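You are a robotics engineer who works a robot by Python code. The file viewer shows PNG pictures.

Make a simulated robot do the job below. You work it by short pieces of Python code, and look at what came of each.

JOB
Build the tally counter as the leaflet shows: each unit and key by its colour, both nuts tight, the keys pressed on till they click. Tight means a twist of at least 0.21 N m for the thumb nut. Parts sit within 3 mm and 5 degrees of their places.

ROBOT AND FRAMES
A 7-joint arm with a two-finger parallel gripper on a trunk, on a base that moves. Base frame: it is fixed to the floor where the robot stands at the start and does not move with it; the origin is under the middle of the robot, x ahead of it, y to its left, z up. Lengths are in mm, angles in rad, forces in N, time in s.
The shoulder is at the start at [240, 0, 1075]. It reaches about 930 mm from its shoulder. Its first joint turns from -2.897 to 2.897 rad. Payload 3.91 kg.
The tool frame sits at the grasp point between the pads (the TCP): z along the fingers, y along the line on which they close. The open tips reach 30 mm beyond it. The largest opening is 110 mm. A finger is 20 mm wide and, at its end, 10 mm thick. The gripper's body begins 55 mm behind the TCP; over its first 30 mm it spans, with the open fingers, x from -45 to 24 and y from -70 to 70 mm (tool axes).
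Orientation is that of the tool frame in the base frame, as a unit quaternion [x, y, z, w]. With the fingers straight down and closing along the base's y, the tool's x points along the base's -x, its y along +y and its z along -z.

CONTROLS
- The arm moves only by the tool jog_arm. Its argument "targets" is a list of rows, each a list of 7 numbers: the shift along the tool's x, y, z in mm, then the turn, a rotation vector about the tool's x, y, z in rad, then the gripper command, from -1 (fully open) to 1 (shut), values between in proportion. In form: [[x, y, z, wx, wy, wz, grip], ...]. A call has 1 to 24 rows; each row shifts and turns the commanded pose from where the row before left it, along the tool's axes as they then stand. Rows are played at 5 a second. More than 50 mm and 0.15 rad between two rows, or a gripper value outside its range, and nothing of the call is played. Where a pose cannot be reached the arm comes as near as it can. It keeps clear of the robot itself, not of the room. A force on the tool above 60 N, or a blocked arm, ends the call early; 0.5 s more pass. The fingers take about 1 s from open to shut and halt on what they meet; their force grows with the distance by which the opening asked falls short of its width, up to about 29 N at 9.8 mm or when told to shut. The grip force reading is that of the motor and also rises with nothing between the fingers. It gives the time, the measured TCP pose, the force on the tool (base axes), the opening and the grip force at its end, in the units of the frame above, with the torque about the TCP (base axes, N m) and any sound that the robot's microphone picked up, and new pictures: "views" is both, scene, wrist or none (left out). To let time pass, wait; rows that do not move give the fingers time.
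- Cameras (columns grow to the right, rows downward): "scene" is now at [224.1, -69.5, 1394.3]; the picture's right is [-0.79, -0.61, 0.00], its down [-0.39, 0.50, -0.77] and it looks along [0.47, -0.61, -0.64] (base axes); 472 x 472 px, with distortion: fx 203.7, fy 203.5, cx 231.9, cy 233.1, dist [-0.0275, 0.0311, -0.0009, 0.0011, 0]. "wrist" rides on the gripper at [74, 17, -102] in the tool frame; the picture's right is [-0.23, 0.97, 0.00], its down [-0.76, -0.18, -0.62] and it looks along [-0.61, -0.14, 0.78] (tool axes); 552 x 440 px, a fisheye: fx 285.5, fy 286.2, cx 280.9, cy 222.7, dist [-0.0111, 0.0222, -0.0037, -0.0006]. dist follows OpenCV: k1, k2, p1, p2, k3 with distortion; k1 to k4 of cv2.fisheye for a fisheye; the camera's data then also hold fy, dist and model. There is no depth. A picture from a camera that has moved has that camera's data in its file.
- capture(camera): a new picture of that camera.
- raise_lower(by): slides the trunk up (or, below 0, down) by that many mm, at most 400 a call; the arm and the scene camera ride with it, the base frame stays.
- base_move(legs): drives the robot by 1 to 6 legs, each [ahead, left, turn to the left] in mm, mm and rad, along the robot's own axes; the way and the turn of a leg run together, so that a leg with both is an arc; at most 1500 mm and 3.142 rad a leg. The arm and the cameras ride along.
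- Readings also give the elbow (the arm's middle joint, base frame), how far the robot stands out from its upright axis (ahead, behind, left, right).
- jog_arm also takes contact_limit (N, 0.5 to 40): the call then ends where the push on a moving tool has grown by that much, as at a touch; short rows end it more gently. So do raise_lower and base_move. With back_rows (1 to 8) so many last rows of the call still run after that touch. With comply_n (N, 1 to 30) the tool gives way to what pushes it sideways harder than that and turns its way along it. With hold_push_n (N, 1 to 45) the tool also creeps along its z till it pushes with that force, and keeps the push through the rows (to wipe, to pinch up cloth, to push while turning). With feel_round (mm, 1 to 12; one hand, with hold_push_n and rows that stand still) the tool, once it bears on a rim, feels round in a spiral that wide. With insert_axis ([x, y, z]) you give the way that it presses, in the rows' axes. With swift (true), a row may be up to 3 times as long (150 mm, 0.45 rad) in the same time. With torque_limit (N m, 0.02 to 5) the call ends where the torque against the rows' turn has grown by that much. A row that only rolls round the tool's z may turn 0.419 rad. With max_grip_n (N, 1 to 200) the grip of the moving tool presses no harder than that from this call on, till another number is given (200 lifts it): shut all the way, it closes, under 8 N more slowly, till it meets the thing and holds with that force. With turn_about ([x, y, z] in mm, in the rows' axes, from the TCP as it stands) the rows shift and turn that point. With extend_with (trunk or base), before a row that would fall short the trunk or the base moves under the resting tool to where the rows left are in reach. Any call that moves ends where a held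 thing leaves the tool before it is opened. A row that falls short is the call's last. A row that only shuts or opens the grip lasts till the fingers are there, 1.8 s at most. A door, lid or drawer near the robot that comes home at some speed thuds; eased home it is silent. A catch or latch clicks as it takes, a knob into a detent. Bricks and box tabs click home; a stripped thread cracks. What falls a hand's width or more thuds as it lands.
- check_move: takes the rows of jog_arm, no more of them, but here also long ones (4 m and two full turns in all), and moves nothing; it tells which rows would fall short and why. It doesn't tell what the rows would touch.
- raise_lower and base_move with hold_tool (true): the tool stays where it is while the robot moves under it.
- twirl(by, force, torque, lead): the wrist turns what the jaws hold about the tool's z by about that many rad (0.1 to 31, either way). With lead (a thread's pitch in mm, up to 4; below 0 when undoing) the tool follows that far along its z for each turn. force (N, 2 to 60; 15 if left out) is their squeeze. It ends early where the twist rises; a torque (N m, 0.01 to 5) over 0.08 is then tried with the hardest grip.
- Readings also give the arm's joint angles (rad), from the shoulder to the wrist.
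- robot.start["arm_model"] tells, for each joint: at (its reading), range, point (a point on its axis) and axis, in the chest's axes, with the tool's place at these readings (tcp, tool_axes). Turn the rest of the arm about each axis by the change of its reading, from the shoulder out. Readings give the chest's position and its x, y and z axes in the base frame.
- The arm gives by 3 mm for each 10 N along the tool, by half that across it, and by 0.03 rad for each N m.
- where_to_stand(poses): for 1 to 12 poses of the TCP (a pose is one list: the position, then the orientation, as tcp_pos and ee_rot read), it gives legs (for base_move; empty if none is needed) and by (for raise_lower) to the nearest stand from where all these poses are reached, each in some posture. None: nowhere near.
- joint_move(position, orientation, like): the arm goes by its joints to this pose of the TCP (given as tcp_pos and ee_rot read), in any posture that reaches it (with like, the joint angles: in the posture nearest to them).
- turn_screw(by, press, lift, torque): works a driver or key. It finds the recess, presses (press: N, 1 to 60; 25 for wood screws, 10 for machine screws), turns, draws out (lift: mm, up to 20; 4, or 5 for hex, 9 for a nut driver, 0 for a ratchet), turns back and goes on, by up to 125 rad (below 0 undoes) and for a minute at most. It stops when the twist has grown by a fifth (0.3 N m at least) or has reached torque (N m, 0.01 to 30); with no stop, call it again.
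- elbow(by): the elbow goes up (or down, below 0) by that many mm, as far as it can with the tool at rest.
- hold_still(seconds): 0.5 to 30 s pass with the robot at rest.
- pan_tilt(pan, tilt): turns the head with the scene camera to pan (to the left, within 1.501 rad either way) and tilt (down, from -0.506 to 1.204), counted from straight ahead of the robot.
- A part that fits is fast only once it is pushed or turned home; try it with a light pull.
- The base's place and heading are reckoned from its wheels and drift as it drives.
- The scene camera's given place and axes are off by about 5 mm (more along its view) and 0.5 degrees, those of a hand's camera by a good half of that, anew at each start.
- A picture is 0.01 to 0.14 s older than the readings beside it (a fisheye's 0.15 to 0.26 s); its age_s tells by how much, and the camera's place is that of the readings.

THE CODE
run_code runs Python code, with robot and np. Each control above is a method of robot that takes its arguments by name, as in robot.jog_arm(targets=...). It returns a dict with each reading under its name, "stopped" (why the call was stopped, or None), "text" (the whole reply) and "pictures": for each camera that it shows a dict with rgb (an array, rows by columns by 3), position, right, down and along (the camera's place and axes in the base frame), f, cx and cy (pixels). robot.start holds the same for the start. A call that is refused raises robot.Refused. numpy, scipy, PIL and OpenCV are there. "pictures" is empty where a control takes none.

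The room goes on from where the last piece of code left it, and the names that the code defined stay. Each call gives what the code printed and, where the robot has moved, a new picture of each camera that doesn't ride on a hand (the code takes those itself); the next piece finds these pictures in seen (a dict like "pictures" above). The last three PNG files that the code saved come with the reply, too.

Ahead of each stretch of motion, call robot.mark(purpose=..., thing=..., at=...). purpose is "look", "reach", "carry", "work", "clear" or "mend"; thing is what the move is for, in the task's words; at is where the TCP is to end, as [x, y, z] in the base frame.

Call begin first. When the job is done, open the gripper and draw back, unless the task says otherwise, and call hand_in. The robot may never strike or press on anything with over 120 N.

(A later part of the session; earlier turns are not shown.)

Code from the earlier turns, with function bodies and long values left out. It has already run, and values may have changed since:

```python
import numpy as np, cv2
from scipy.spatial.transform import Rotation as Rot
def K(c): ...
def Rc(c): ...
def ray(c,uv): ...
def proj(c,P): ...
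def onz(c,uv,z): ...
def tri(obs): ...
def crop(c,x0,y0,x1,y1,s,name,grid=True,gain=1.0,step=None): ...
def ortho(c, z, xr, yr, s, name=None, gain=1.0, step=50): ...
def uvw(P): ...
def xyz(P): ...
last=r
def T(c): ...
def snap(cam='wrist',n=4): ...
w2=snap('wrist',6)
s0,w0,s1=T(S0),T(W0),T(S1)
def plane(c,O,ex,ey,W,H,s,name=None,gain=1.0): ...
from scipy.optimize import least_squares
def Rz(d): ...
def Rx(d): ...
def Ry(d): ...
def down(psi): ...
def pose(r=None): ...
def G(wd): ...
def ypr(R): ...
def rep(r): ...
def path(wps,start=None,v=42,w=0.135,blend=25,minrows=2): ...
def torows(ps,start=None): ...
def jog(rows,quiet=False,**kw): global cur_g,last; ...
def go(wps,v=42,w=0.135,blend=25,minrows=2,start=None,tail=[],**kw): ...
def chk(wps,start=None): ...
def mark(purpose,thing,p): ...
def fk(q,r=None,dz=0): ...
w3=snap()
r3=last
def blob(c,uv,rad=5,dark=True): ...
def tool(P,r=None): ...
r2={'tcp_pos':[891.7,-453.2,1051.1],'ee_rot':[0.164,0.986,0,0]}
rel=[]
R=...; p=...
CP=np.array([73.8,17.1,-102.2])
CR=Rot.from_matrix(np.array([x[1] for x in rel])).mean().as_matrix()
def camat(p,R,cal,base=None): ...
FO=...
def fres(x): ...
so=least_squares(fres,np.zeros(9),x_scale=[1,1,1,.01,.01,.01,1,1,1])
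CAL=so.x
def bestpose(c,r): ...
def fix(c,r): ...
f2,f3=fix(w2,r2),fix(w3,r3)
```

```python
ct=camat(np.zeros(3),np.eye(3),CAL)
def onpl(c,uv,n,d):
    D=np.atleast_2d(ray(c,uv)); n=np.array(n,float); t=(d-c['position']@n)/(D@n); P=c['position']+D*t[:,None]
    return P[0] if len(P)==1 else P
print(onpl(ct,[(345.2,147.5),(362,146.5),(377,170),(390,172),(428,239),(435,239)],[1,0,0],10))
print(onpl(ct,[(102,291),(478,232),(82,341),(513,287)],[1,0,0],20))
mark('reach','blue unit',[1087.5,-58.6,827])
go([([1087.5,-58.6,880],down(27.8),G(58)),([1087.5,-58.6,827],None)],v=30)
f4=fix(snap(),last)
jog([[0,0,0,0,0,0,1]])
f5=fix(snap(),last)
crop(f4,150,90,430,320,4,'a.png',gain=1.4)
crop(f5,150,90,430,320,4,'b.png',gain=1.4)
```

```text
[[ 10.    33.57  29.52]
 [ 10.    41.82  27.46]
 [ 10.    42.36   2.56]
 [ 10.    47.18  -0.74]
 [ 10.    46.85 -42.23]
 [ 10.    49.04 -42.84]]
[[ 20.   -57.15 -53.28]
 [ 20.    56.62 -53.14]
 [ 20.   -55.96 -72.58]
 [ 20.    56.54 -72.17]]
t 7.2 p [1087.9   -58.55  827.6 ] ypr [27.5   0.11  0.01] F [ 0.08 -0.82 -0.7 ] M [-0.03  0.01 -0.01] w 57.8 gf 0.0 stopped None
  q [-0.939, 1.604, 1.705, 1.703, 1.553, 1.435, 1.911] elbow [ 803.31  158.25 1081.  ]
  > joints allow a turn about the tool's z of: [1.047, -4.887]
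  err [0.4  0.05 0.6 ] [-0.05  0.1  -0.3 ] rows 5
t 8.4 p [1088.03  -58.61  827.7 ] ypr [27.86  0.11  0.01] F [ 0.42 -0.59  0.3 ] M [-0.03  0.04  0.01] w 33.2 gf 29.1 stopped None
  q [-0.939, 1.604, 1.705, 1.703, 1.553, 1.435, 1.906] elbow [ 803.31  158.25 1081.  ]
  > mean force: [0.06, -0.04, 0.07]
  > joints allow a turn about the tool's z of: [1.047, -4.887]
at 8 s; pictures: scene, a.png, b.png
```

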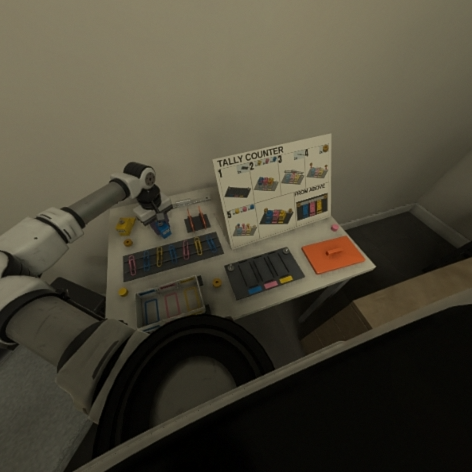

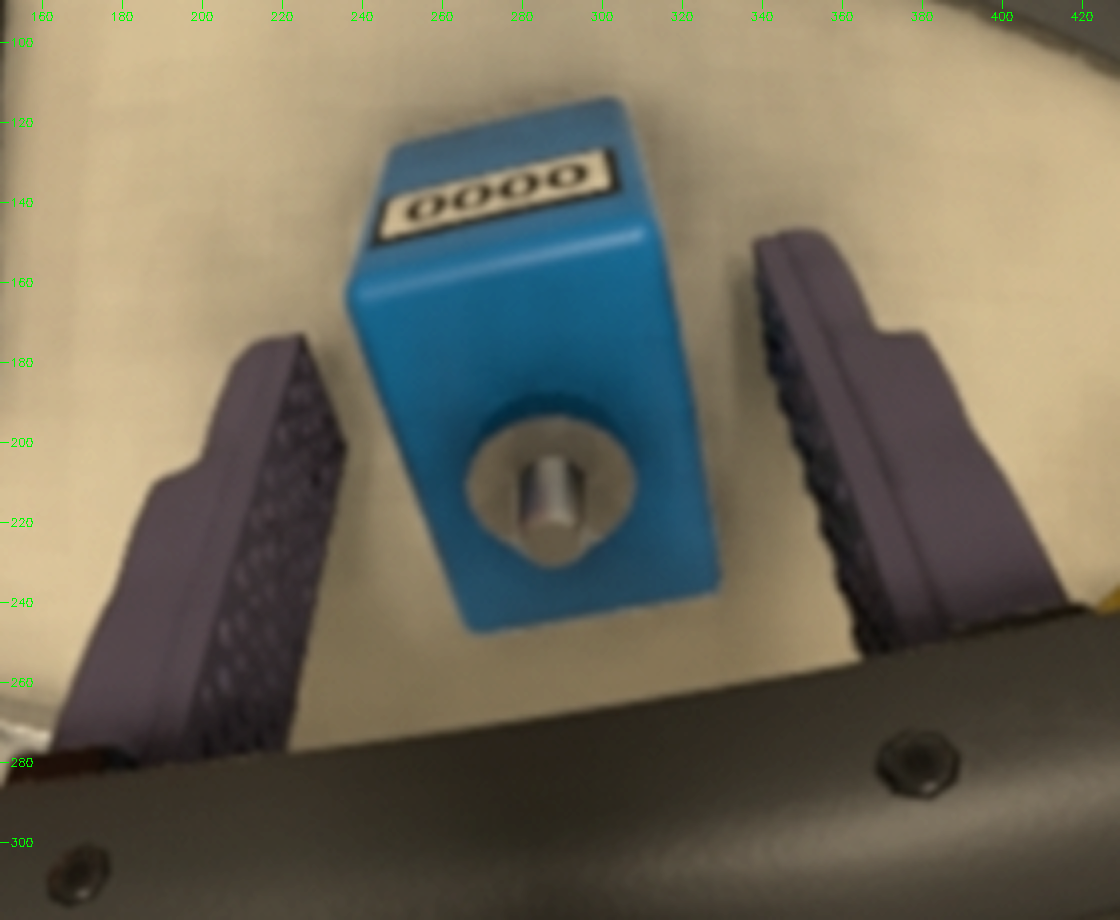

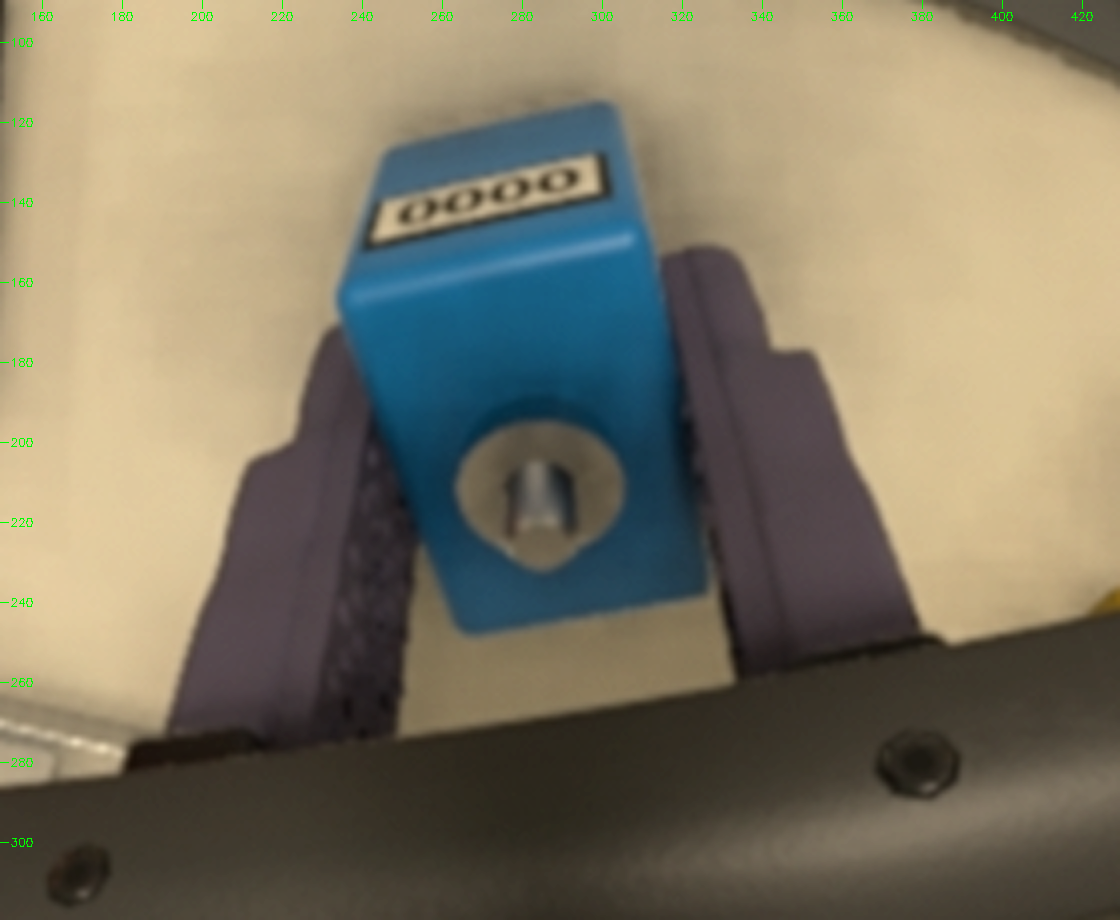

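```python
print('collar',*tri([(f2,(353,156)),(f3,(276.5,135.5)),(f4,(287.4,211.3))]))
print('stemtop',*tri([(f3,(276.5,140)),(f4,(287.5,225))]))
for z in (812,816,820):
    Q=onz(f4,[(235.5,162),(314.5,146),(330,237),(266.5,248)],z)
    a=(Q[2]+Q[3]-Q[0]-Q[1])/2; print(z,Q.mean(0),np.linalg.norm(a),np.degrees(np.arctan2(a[1],a[0])),np.linalg.norm(Q[0]-Q[1]),np.linalg.norm(Q[2]-Q[3]))
ortho(f2,780,(730,900),(-480,-200),4,'c.png',1.8,10)
mark('carry','blue unit',[808,-293,835])
go([([1087.5,-58.6,900],None),([1060,-80,945],down(25)),([850,-262,945],down(3)),([808,-293,900],down(0))],blend=35)
f6=fix(snap(),last)
crop(f6,0,0,552,440,2,'a.png',gain=1.3)
ortho(f6,780,(730,900),(-480,-200),4,'b.png',1.8,10);
```

```text
collar [1085.87  -58.76  830.22] [array([0.9, 0.4]), array([ 0.5, -0.7]), array([-2.9, -1. ])]
stemtop [1085.54  -58.32  840.63] [array([ 0.9, -0.2]), array([-1.6,  0.3])]
812 [1093.85  -54.99  812.  ] 54.86706508259769 27.513811114566163 36.51011382353824 36.17385003286734
816 [1091.21  -55.76  816.  ] 52.99104976158955 27.51381111456623 35.26175959133001 34.93699333606119
820 [1088.57  -56.54  820.  ] 51.115034440581624 27.513811114566195 34.01340535912181 33.700136639255156
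t 11.7 p [ 806.48 -294.19  896.8 ] ypr [-0.08  0.    0.  ] F [-0.03  0.09 -1.  ] M [0.01 0.03 0.01] w 33.2 gf 29.0 stopped None
  q [-0.592, 1.794, 1.552, 2.475, 1.417, 1.407, 1.279] elbow [ 873.24   54.43 1153.4 ]
  > joints allow a turn about the tool's z of: [1.745, -4.363]
  err [-1.52 -1.19 -3.2 ] [ 0.    0.   -0.08] rows 14
at 12 s; pictures: scene, c.png, a.png, b.png
```

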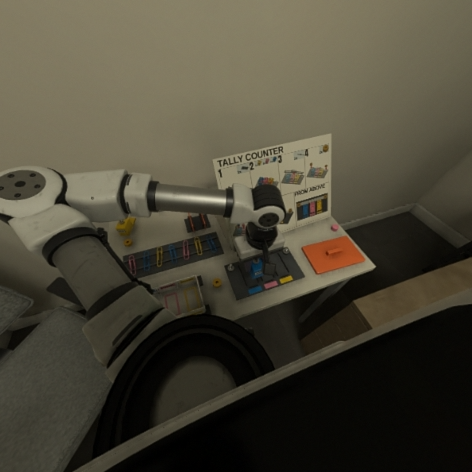

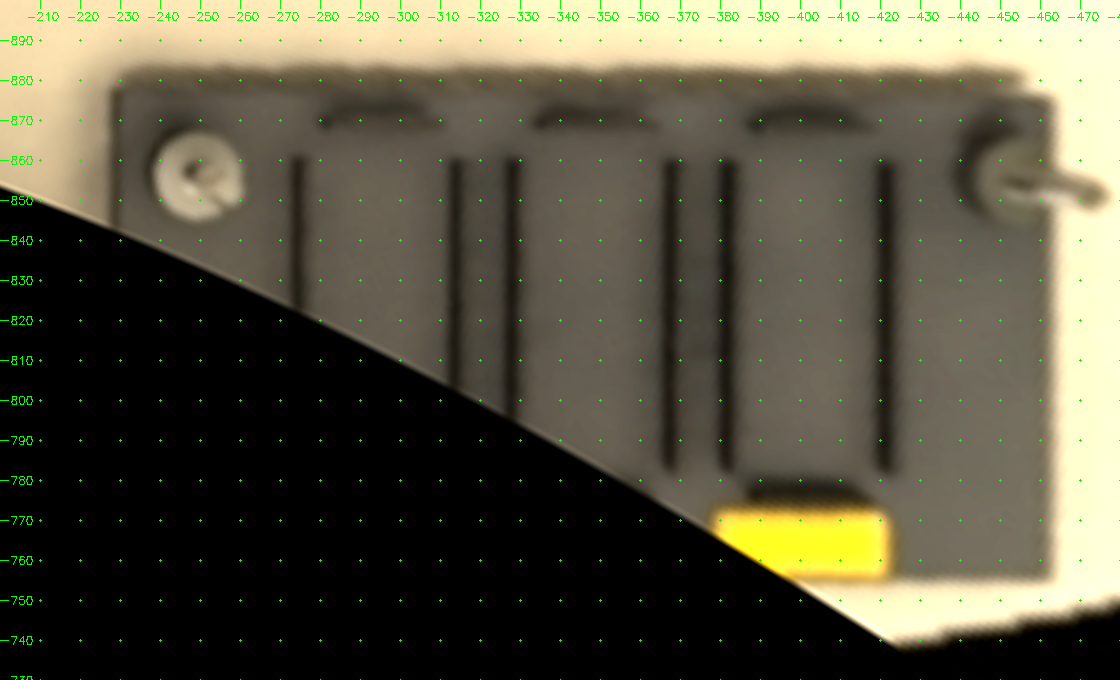

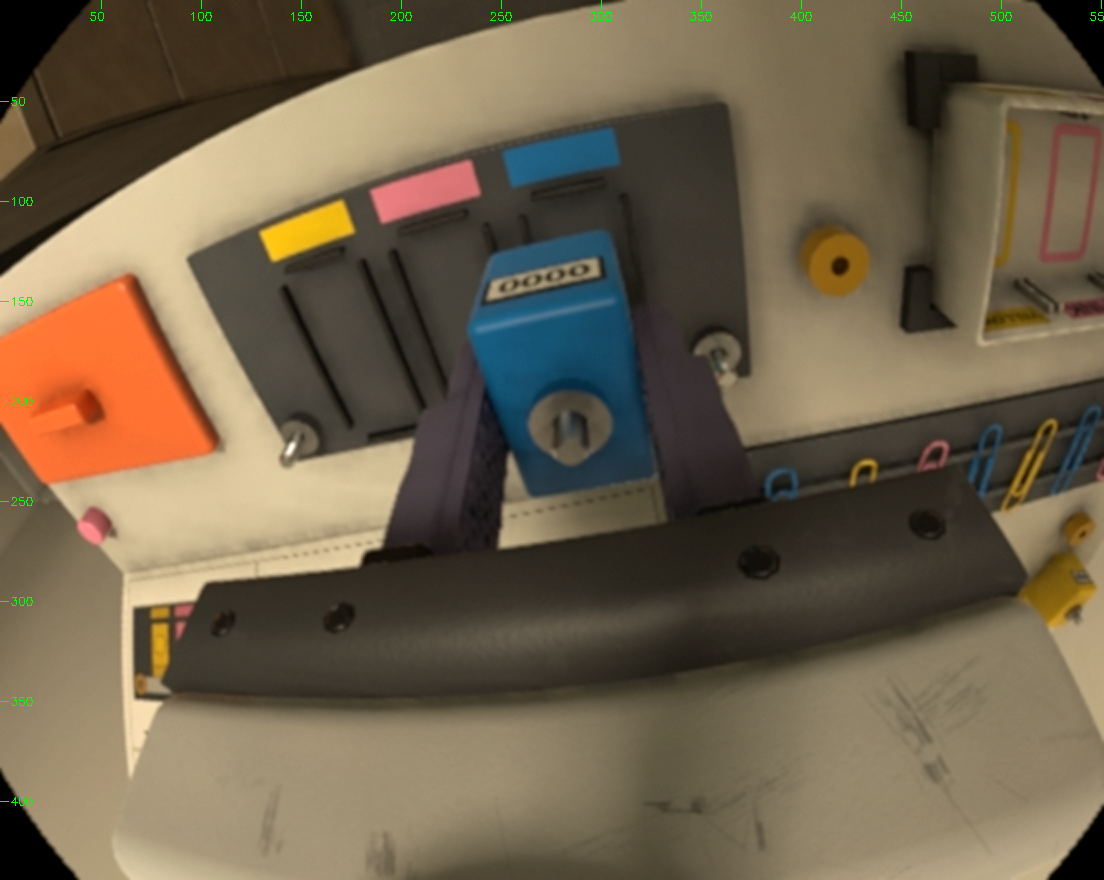

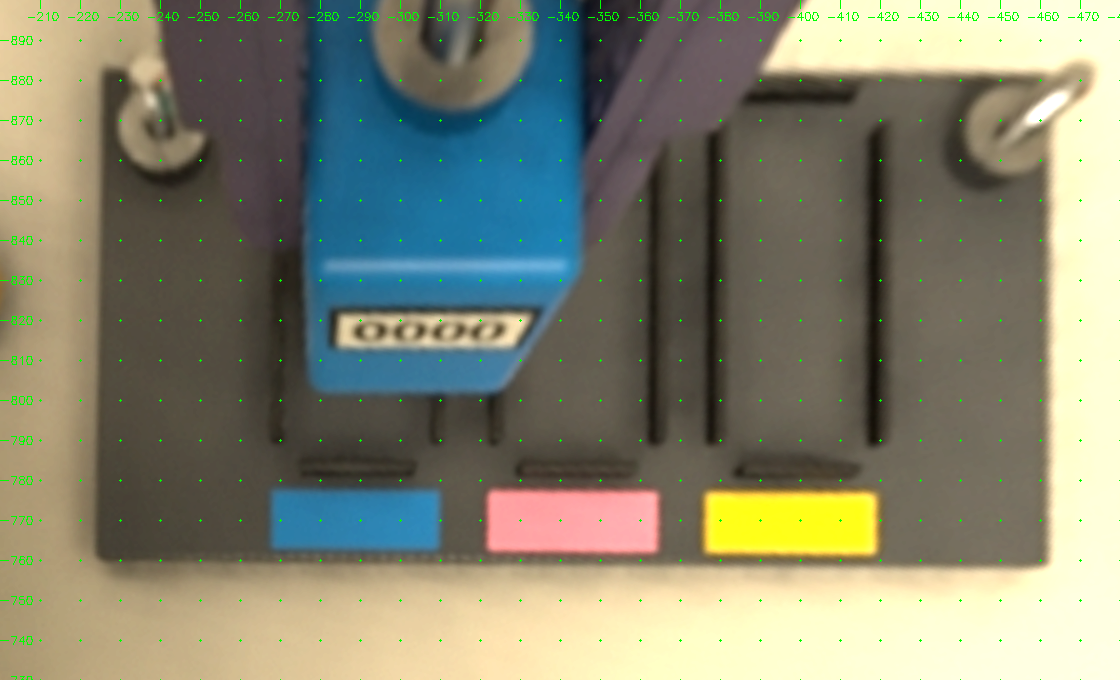

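```python
for f in (f2,f3,f4,f5,f6):
    p,R=pose(f['r']); print(p,f['raw']['position']-f['R']@CP, fk(f['r']['joint angles'],f['r'])[0] if 'joint angles' in f['r'] else None, f['r'].get('chest position'),f['r'].get('robot x, y, heading'),f['r'].get('trunk travel left (down, up)'), ypr(Rc(f['raw'])@CR.T))
crop(f4,0,0,552,440,2,'a.png',gain=1.3)
crop(f2,20,0,200,100,6,'b.png',gain=1.8)
crop(f6,80,35,450,245,3,'c.png',gain=1.8)
```

```text
[ 991.79 -129.89 1051.1 ] [ 990.4  -129.72 1052.44] None None None None [ 0.61 -0.05 -0.  ]
[1082.92  -54.37  925.4 ] [1083.62  -54.33  924.89] [1081.63  -53.93  925.7 ] [399.6, -262.0, 1074.5] [269.0, -218.0, -0.332] [-590.0, 93.0] [25.9   0.21 -0.  ]
[1087.9   -58.55  827.6 ] [1086.61  -58.07  828.14] [1086.3   -57.57  827.96] [399.5, -261.9, 1074.5] [269.0, -218.0, -0.332] [-590.0, 93.0] [27.48  0.12  0.06]
[1088.03  -58.61  827.7 ] [1087.56  -58.77  827.86] [1086.4   -57.54  827.96] [399.6, -261.9, 1074.5] [269.0, -218.0, -0.332] [-590.0, 93.0] [27.85  0.11  0.01]
[ 806.48 -294.19  896.8 ] [ 806.04 -294.91  896.87] [ 804.37 -293.87  896.62] [399.6, -261.9, 1074.5] [269.0, -217.9, -0.332] [-590.0, 93.0] [-0.1  -0.08 -0.09]
at 12 s; pictures: a.png, b.png, c.png
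```

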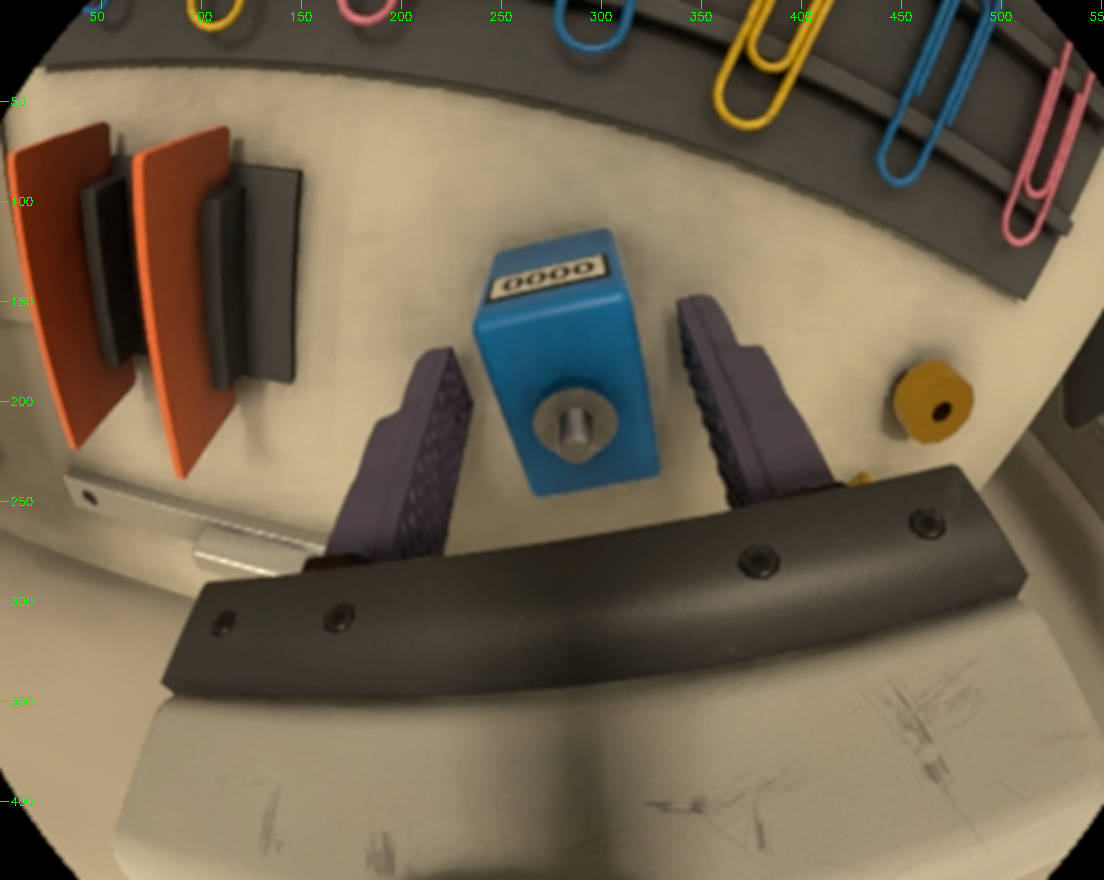

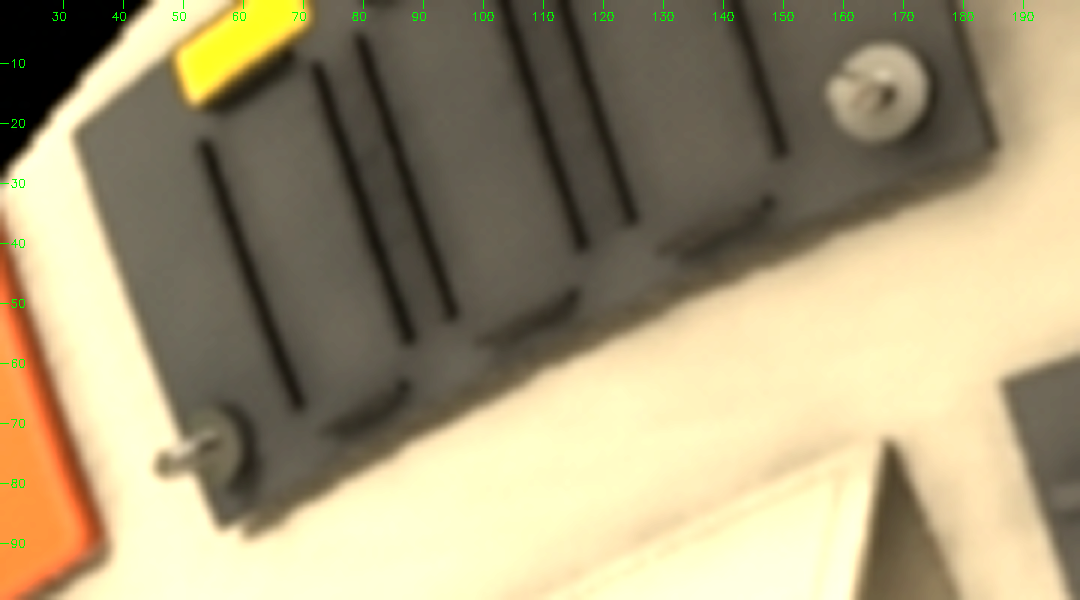

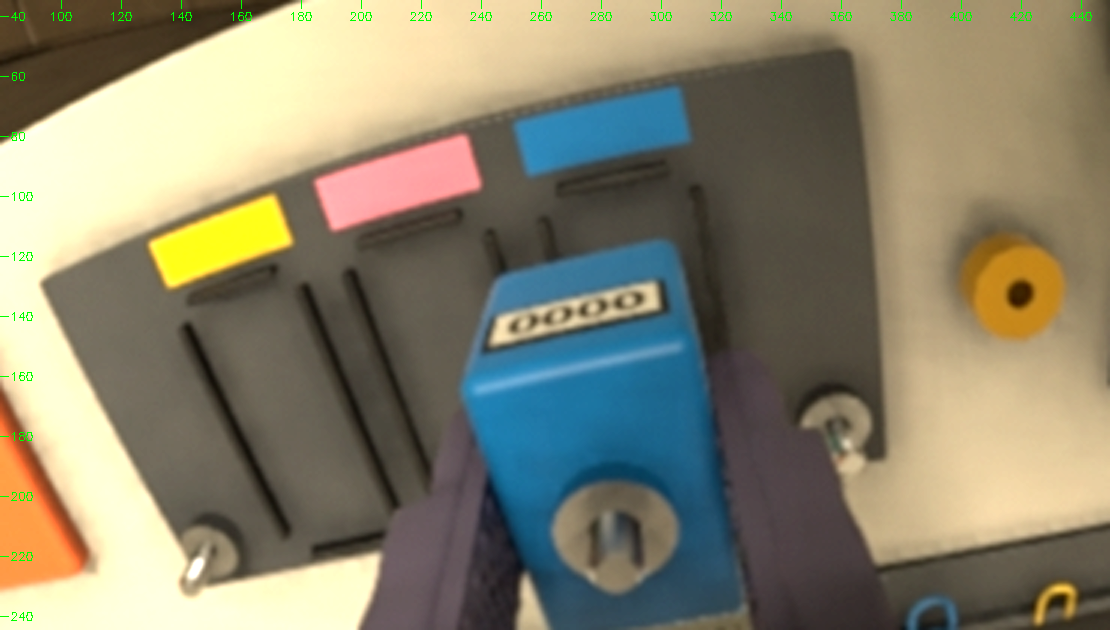

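```python
def bestpose(c,r):
    p,R=pose(r); R2=Rot.from_matrix(Rc(c)@CR.T).as_matrix(); Rs=[R,R2]
    if 'joint angles' in r:
        p3,R3=fk(r['joint angles'],r)[:2]; Rs.append(Rot.from_matrix(R3).as_matrix())
    Rm=Rot.from_matrix(np.array(Rs)).mean().as_matrix()
    ps=[p,c['position']-Rm@CP]
    if 'joint angles' in r: ps.append(p3+[1.3,-0.3,-0.1])
    return np.mean(ps,0),Rm
r2.update({'joint angles':[-0.965,1.812,1.243,1.944,1.22,1.777,2.087],'chest position':[399.3,-261.8,1074.6],'chest axes':[[0.9463,-0.3232,0.0],[0.3232,0.9463,0.0002],[0.0,-0.0002,1.0]]})
V={'f2':fix(f2['raw'],r2),'f3':fix(f3['raw'],f3['r']),'f4':fix(f4['raw'],f4['r']),'f6':fix(f6['raw'],f6['r'])}
def sub(c,uv,wn=3):
    g=cv2.cvtColor(c['rgb'],cv2.COLOR_RGB2GRAY).astype(np.float32)
    o=cv2.cornerSubPix(g,np.array([[uv]],np.float32),(wn,wn),(-1,-1),(3,50,0.001))[0,0]
    return np.array(o if np.linalg.norm(o-uv)<1.8 else uv,float)
OB={}
def add(name,kind=None,**o):
    for k,uv in o.items():
        if kind=='c': uv=sub(V[k],uv)
        elif kind: uv=blob(V[k],uv[:2],uv[2] if len(uv)>2 else 5)
        OB.setdefault(name,{})[k]=np.array(uv,float)
add('plFR','c',f2=(31.5,21.7),f6=(93.3,129)); add('plBL','c',f2=(185,24.3),f6=(374.5,187.5))
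add('yFR','c',f2=(48.3,9.3),f6=(129,115)); add('yBR','c',f2=(52,17.5),f6=(136,131))
add('colL',f2=(165.8,15),f6=(358.3,176.7)); add('tipR',f2=(47.2,77),f6=(143.3,229.5))
add('nut1','b',f2=(430,126.6,5),f3=(412,144.3,7),f4=(470.5,205,8))
add('barR','b',f2=(237,232.5,4),f3=(91,197,5),f4=(44.5,248.5,6)); add('barL','b',f2=(352.3,213.6,4),f3=(251,227,6))
add('matBL','c',f2=(439,92),f3=(442,104),f4=(512,150)); add('matBR','c',f2=(208.5,129),f3=(92,32.5))
add('rack1','c',f2=(284,133),f3=(190,69),f4=(150,85)); add('rack2','c',f2=(293,176),f3=(182.5,141),f4=(146.5,191))
add('div1',f2=(250,205.5),f3=(101.5,161.5),f4=(37,223.5)); add('div2',f2=(281,200.5),f3=(144,168.5),f4=(91,238.5))
add('bcol',f2=(353,156),f3=(276.5,135.5),f4=(287.4,211.3))
FO.append((57.8,[(337.3,149.3),(342,183),(225.5,172.5),(236.3,201)]))
PT={}
def BA(sp=0.4,sr=0.0012,spx=0.35,show=True):
    global CAL
    vs=[k for k in V if any(k in o for o in OB.values())]; ns=[n for n in OB if len(OB[n])>1]
    for k in vs:
        if 'p0' not in V[k]: V[k]['p0'],V[k]['R0']=V[k]['p'],V[k]['R']
    x0=np.r_[CAL,np.zeros(6*len(vs)),np.ravel([tri([(V[k],uv) for k,uv in OB[n].items()])[0] for n in ns])]
    def cams(x):
        o={}
        for i,k in enumerate(vs):
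            d=x[9+6*i:15+6*i]; p=V[k]['p0']+d[:3]; R=Rot.from_rotvec(d[3:]).as_matrix()@V[k]['R0']
            o[k]=camat(p,R,x,V[k]); o[k]['p'],o[k]['R']=p,R
        return o
    ids={k:[j for j,n in enumerate(ns) if k in OB[n]] for k in vs}; ob={k:np.array([OB[ns[j]][k] for j in ids[k]]) for k in vs}
    def res(x):
        cs=cams(x); X=x[9+6*len(vs):].reshape(-1,3)
        e=[((proj(cs[k],X[ids[k]])-ob[k])/spx).ravel() for k in vs if ids[k]]
        fr=fres(x[:9]); fr[:-9]*=0.6
        return np.r_[np.concatenate(e),(x[9:9+6*len(vs)].reshape(-1,6)/[sp,sp,sp,sr,sr,sr]).ravel(),fr]
    so=least_squares(res,x0,x_scale='jac',loss='soft_l1',f_scale=2); x=so.x; CAL=x[:9]; cs=cams(x); V.update(cs)
    sd=np.sqrt(np.diag(np.linalg.inv(so.jac.T@so.jac)))
    print('cal',CAL[:3],np.degrees(CAL[3:6]),CAL[6:],'sd',sd[:3],np.degrees(sd[3:6]),'cost',so.cost)
    for j,n in enumerate(ns):
        a=9+6*len(vs)+3*j; PT[n]=x[a:a+3]
        if show is True or (show and n in show): print(n,PT[n],'sd',sd[a:a+3],'maxres',round(max(np.linalg.norm(proj(cs[k],PT[n])-uv) for k,uv in OB[n].items()),2))
    if show is True:
        for i,k in enumerate(vs): print(k,x[9+6*i:12+6*i],np.degrees(x[12+6*i:15+6*i]))
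BA()
```

```text
cal [-1.21 -2.6   0.73] [-0.12 -0.18 -0.27] [ 0.66 -0.29 -0.03] sd [0.63 0.46 1.05] [0.14 0.13 0.11] cost 21.544775649851594
plFR [ 758.43 -457.66  783.63] sd [0.93 1.73 2.38] maxres 0.35
plBL [ 879.63 -225.35  784.46] sd [0.81 0.52 1.47] maxres 0.48
yFR [ 759.9  -412.22  787.83] sd [0.87 1.32 2.23] maxres 0.16
yBR [ 775.49 -414.67  784.75] sd [0.89 1.26 2.14] maxres 0.09
colL [ 858.74 -242.45  795.75] sd [0.8  0.5  1.46] maxres 0.53
tipR [ 858.47 -439.64  811.29] sd [1.03 1.08 1.73] maxres 0.16
nut1 [1073.31   66.37  796.63] sd [0.77 1.09 1.66] maxres 0.22
barR [1210.59 -255.05  786.33] sd [1.56 1.17 1.88] maxres 0.19
barL [1211.93  -59.34  786.01] sd [6.34 0.91 7.7 ] maxres 0.35
matBL [1027.44   88.02  783.96] sd [0.68 1.17 1.68] maxres 0.19
matBR [1027.65 -241.95  781.93] sd [0.88 1.09 2.2 ] maxres 0.28
rack1 [1056.77 -140.82  781.  ] sd [0.83 0.66 2.05] maxres 0.2
rack2 [1125.26 -140.76  784.28] sd [1.26 0.72 2.03] maxres 0.54
div1 [1137.36 -207.65  823.46] sd [1.06 0.81 1.55] maxres 0.32
div2 [1137.86 -163.47  823.4 ] sd [1.08 0.68 1.55] maxres 0.39
bcol [1085.48  -58.33  831.39] sd [0.94 0.43 1.65] maxres 0.35
f2 [0.11 0.13 0.05] [-0.01  0.01  0.05]
f3 [-0.3   0.33  0.1 ] [ 0.01 -0.    0.01]
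f4 [ 0.16 -0.54 -0.12] [ 0.01 -0.   -0.05]
f6 [ 0.02  0.02 -0.04] [ 0.01 -0.   -0.  ]
at 12 s; pictures: none, as the robot has not moved
```

```python
ct=camat(np.zeros(3),np.eye(3),CAL,V['f6'])
print('front bottom',onpl(ct,[(245.5,126),(274,119.3),(303,113.5)],[0,0,1],48.8))
print('top',onpl(ct,[(233.5,163),(312,147),(327.5,237.5),(264.5,248.5)],[0,0,1],4))
print('collar',onpl(ct,[(284.7,212)],[0,0,1],-3.5))
f=V['f4']
for z in (787,790):
    print('flange',(onz(V['f3'],[(310.5,171),(277,179)],z)-f['p'])@f['R'],(onz(V['f2'],[(376.3,166),(359,178)],z)-f['p'])@f['R'])
print('frontb',(onz(V['f3'],[(252,94),(288.5,84.5)],779)-f['p'])@f['R'],(onz(V['f2'],[(326.5,134.5),(345,122)],779)-f['p'])@f['R'])
ortho(V['f6'],784.5,(750,890),(-470,-320),8,'a.png',2.2,10)
ortho(V['f6'],784.5,(750,890),(-365,-215),8,'b.png',2.2,10)
ortho(V['f2'],784.5,(750,890),(-470,-215),4.7,'c.png',2.2,10);
```

```text
front bottom [[ 25.86 -15.84  48.8 ]
 [ 25.88   0.3   48.8 ]
 [ 25.75  16.31  48.8 ]]
top [[ 25.44 -16.2    4.  ]
 [ 25.13  16.62   4.  ]
 [-24.22  16.4    4.  ]
 [-24.34 -16.11   4.  ]]
collar [ 1.41  0.06 -3.5 ]
flange [[-57.8   18.41  40.63]
 [-58.49 -14.78  40.6 ]] [[-57.81  17.85  40.62]
 [-58.97 -14.43  40.6 ]]
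flange [[-56.15  18.46  37.63]
 [-56.83 -14.3   37.6 ]] [[-55.88  17.93  37.63]
 [-57.04 -14.09  37.6 ]]
frontb [[ 25.93 -14.92  48.78]
 [ 26.06  17.59  48.81]] [[ 25.39 -14.7   48.78]
 [ 24.9   16.91  48.81]]
at 12 s; pictures: a.png, b.png, c.png
```

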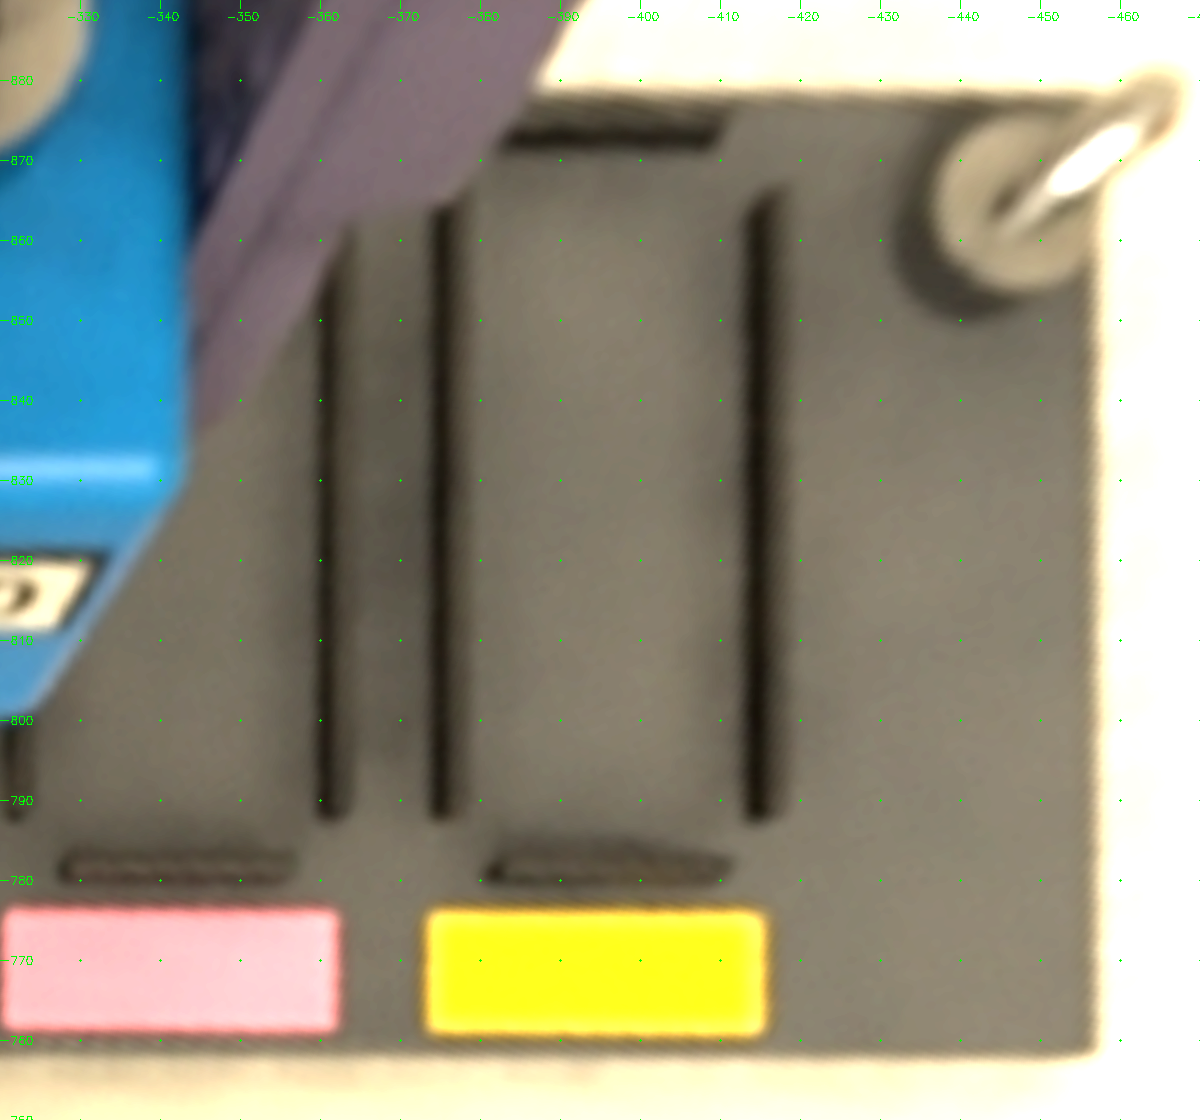

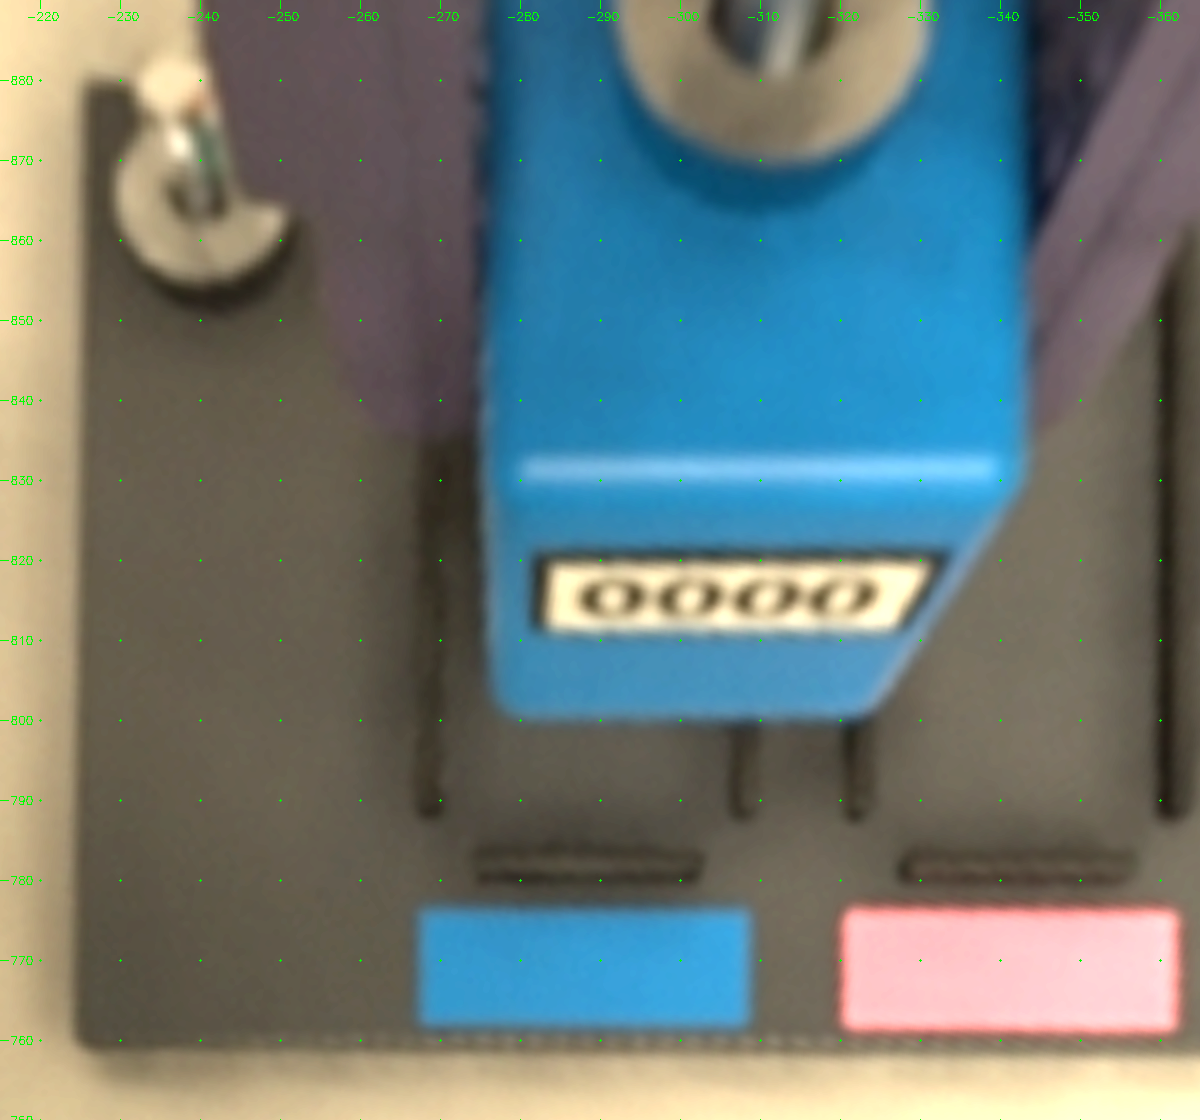

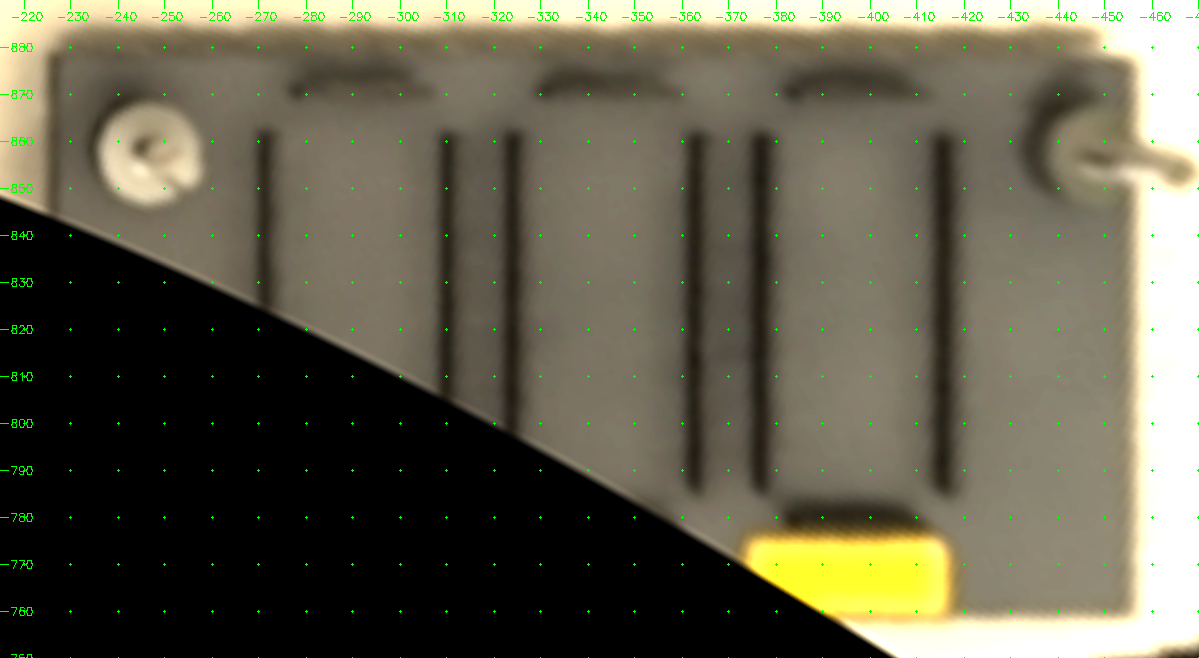

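```python
def shot(name,n=4):
    V[name]=fix(snap(n=n),last); print(name,V[name]['p'],ypr(V[name]['R'])); return V[name]
def st(k): return (V[k]['p'],V[k]['R'])
mark('carry','blue unit',[810.8,-288.5,833])
go([([810.8,-288.5,842],down(-0.35))],start=st('f6'),v=25)
f=shot('f7')
ortho(f,784.5,(750,890),(-365,-215),8,'b.png',2.2,10)
crop(f,0,0,552,440,2,'a.png',gain=1.6)
print(np.array([[25.8,-16.3,48.8],[25.8,16.7,48.8]])@f['R'].T+f['p'])
```

```text
t 12.8 p [ 810.53 -287.67  843.  ] ypr [-0.56  0.    0.  ] F [ 0.5   0.07 -0.3 ] M [ 0.02 -0.03  0.  ] w 33.2 gf 29.2 stopped None
  q [-0.588, 1.737, 1.724, 2.477, 1.588, 1.346, 1.285] elbow [ 877.71   58.88 1126.6 ]
  > joints allow a turn about the tool's z of: [1.571, -4.189]
  err [-0.27  0.83  1.  ] [ 0.    0.   -0.21] rows 4
f7 [ 810.24 -287.21  842.68] [-0.56  0.01  0.02]
[[ 784.27 -303.24  793.87]
 [ 784.6  -270.24  793.89]]
at 13 s; pictures: scene, b.png, a.png
```

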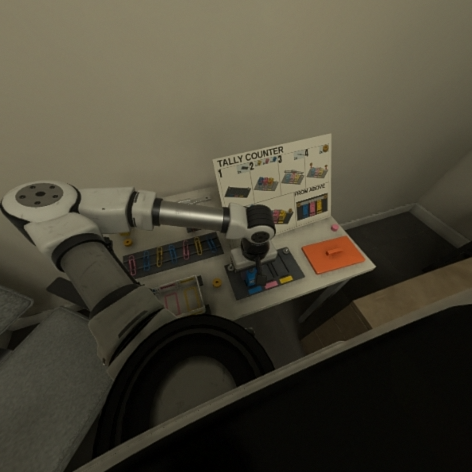

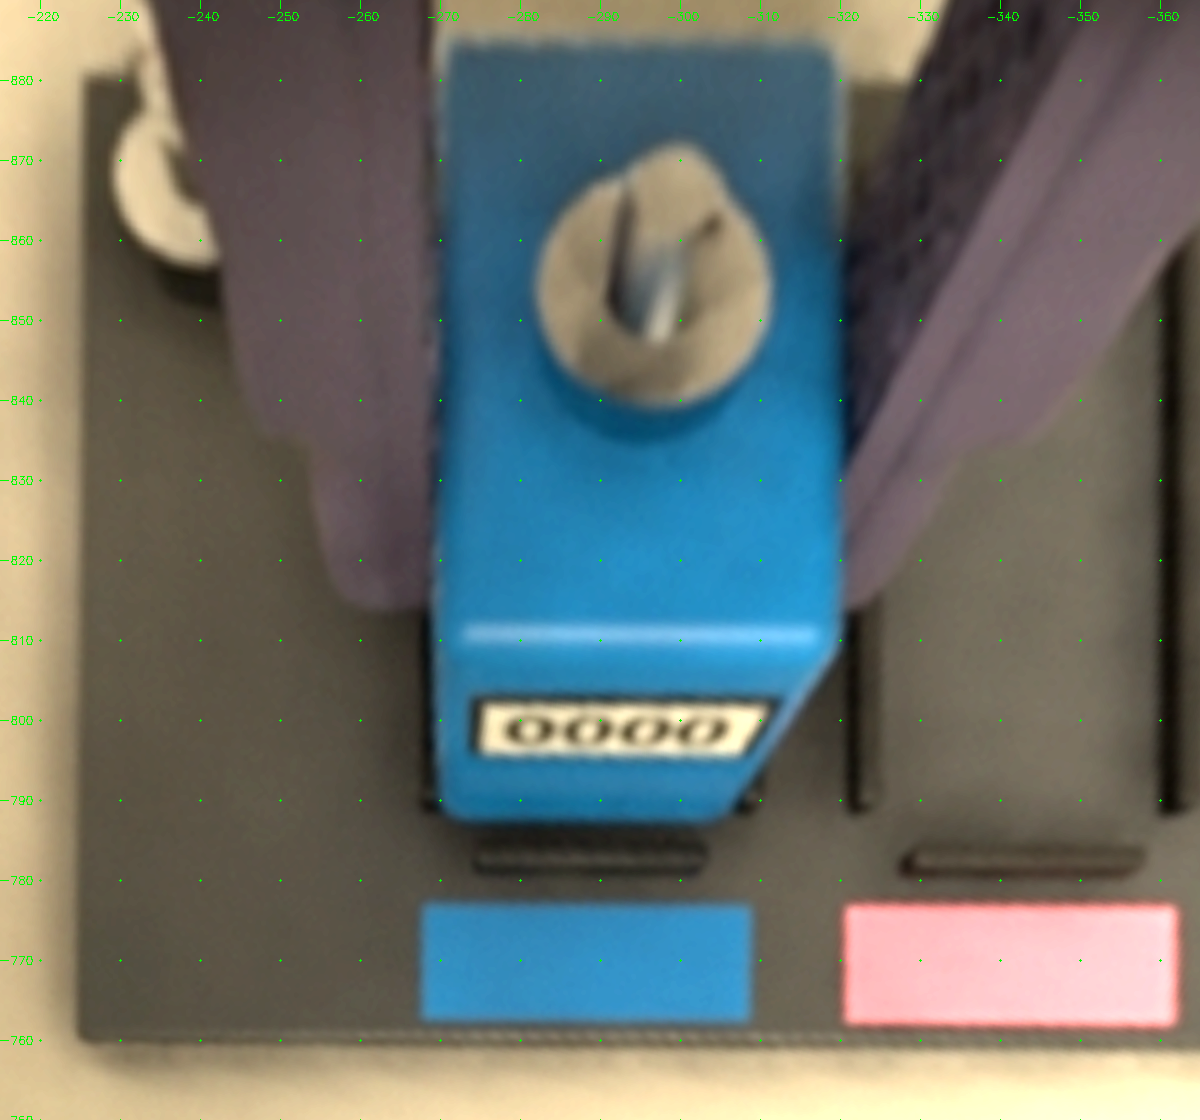

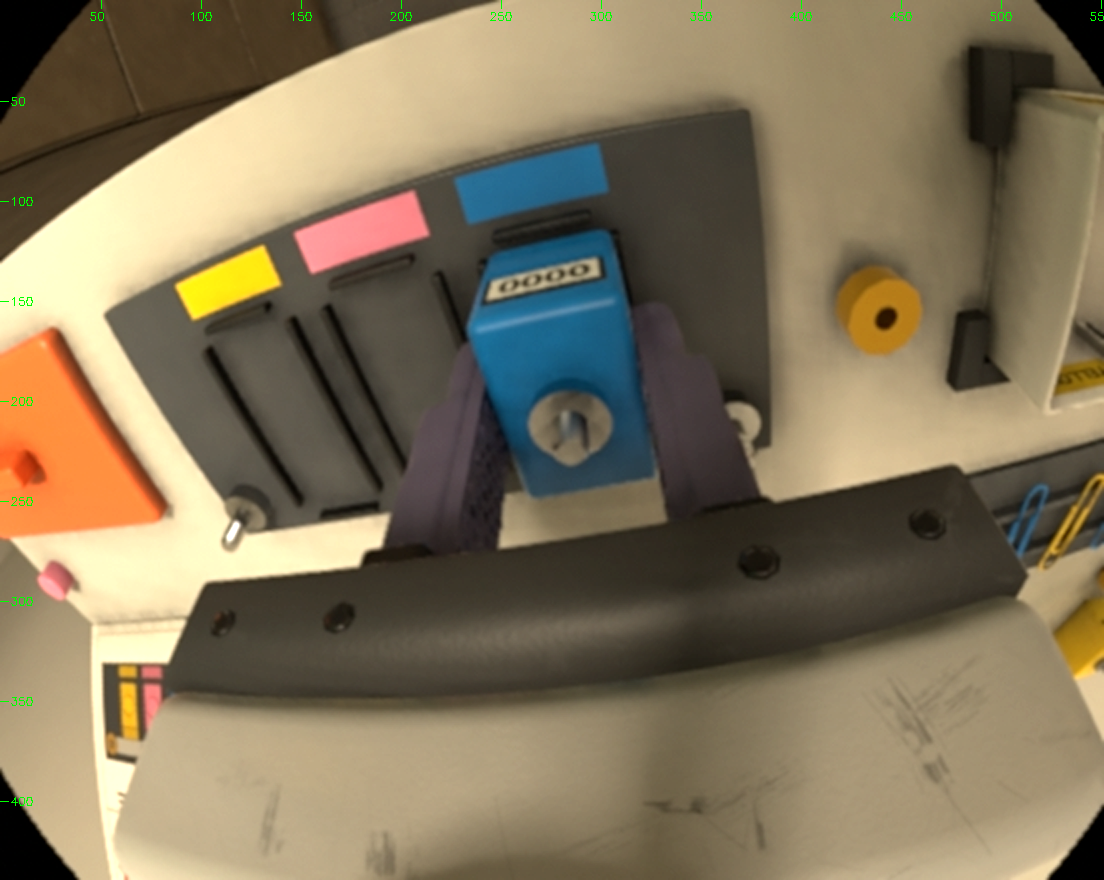

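```python
ps=[(np.array([811.1,-288.8,z]),down(-0.35),1.0) for z in (840,838,836,834.5,833,831.5,830)]
jog(torows(ps,st('f7')),contact_limit=4)
f=shot('f8')
ortho(f,784.5,(750,890),(-365,-215),8,'b.png',2.2,10);
```

```text
t 13.9 p [ 809.83 -287.49  841.3 ] ypr [-0.22  0.09 -0.13] F [-1.03 -0.68 -0.1 ] M [ 0.01  0.03 -0.03] w 33.2 gf 28.4 stopped stopped in row 3: the force on the tool changed by as much as was asked; the commanded pose now lies on the row's line, as far along as the tool got
  q [-0.583, 1.735, 1.728, 2.473, 1.59, 1.346, 1.278] elbow [ 881.3    61.63 1126.7 ]
  > joints allow a turn about the tool's z of: [1.745, -4.189]
  > stopped in row 3: the force on the tool changed by as much as was asked; the commanded pose now lies on the row's line, as far along as the tool got
f8 [ 810.17 -287.84  841.82] [-0.23  0.08 -0.01]
at 14 s; pictures: scene, b.png
```

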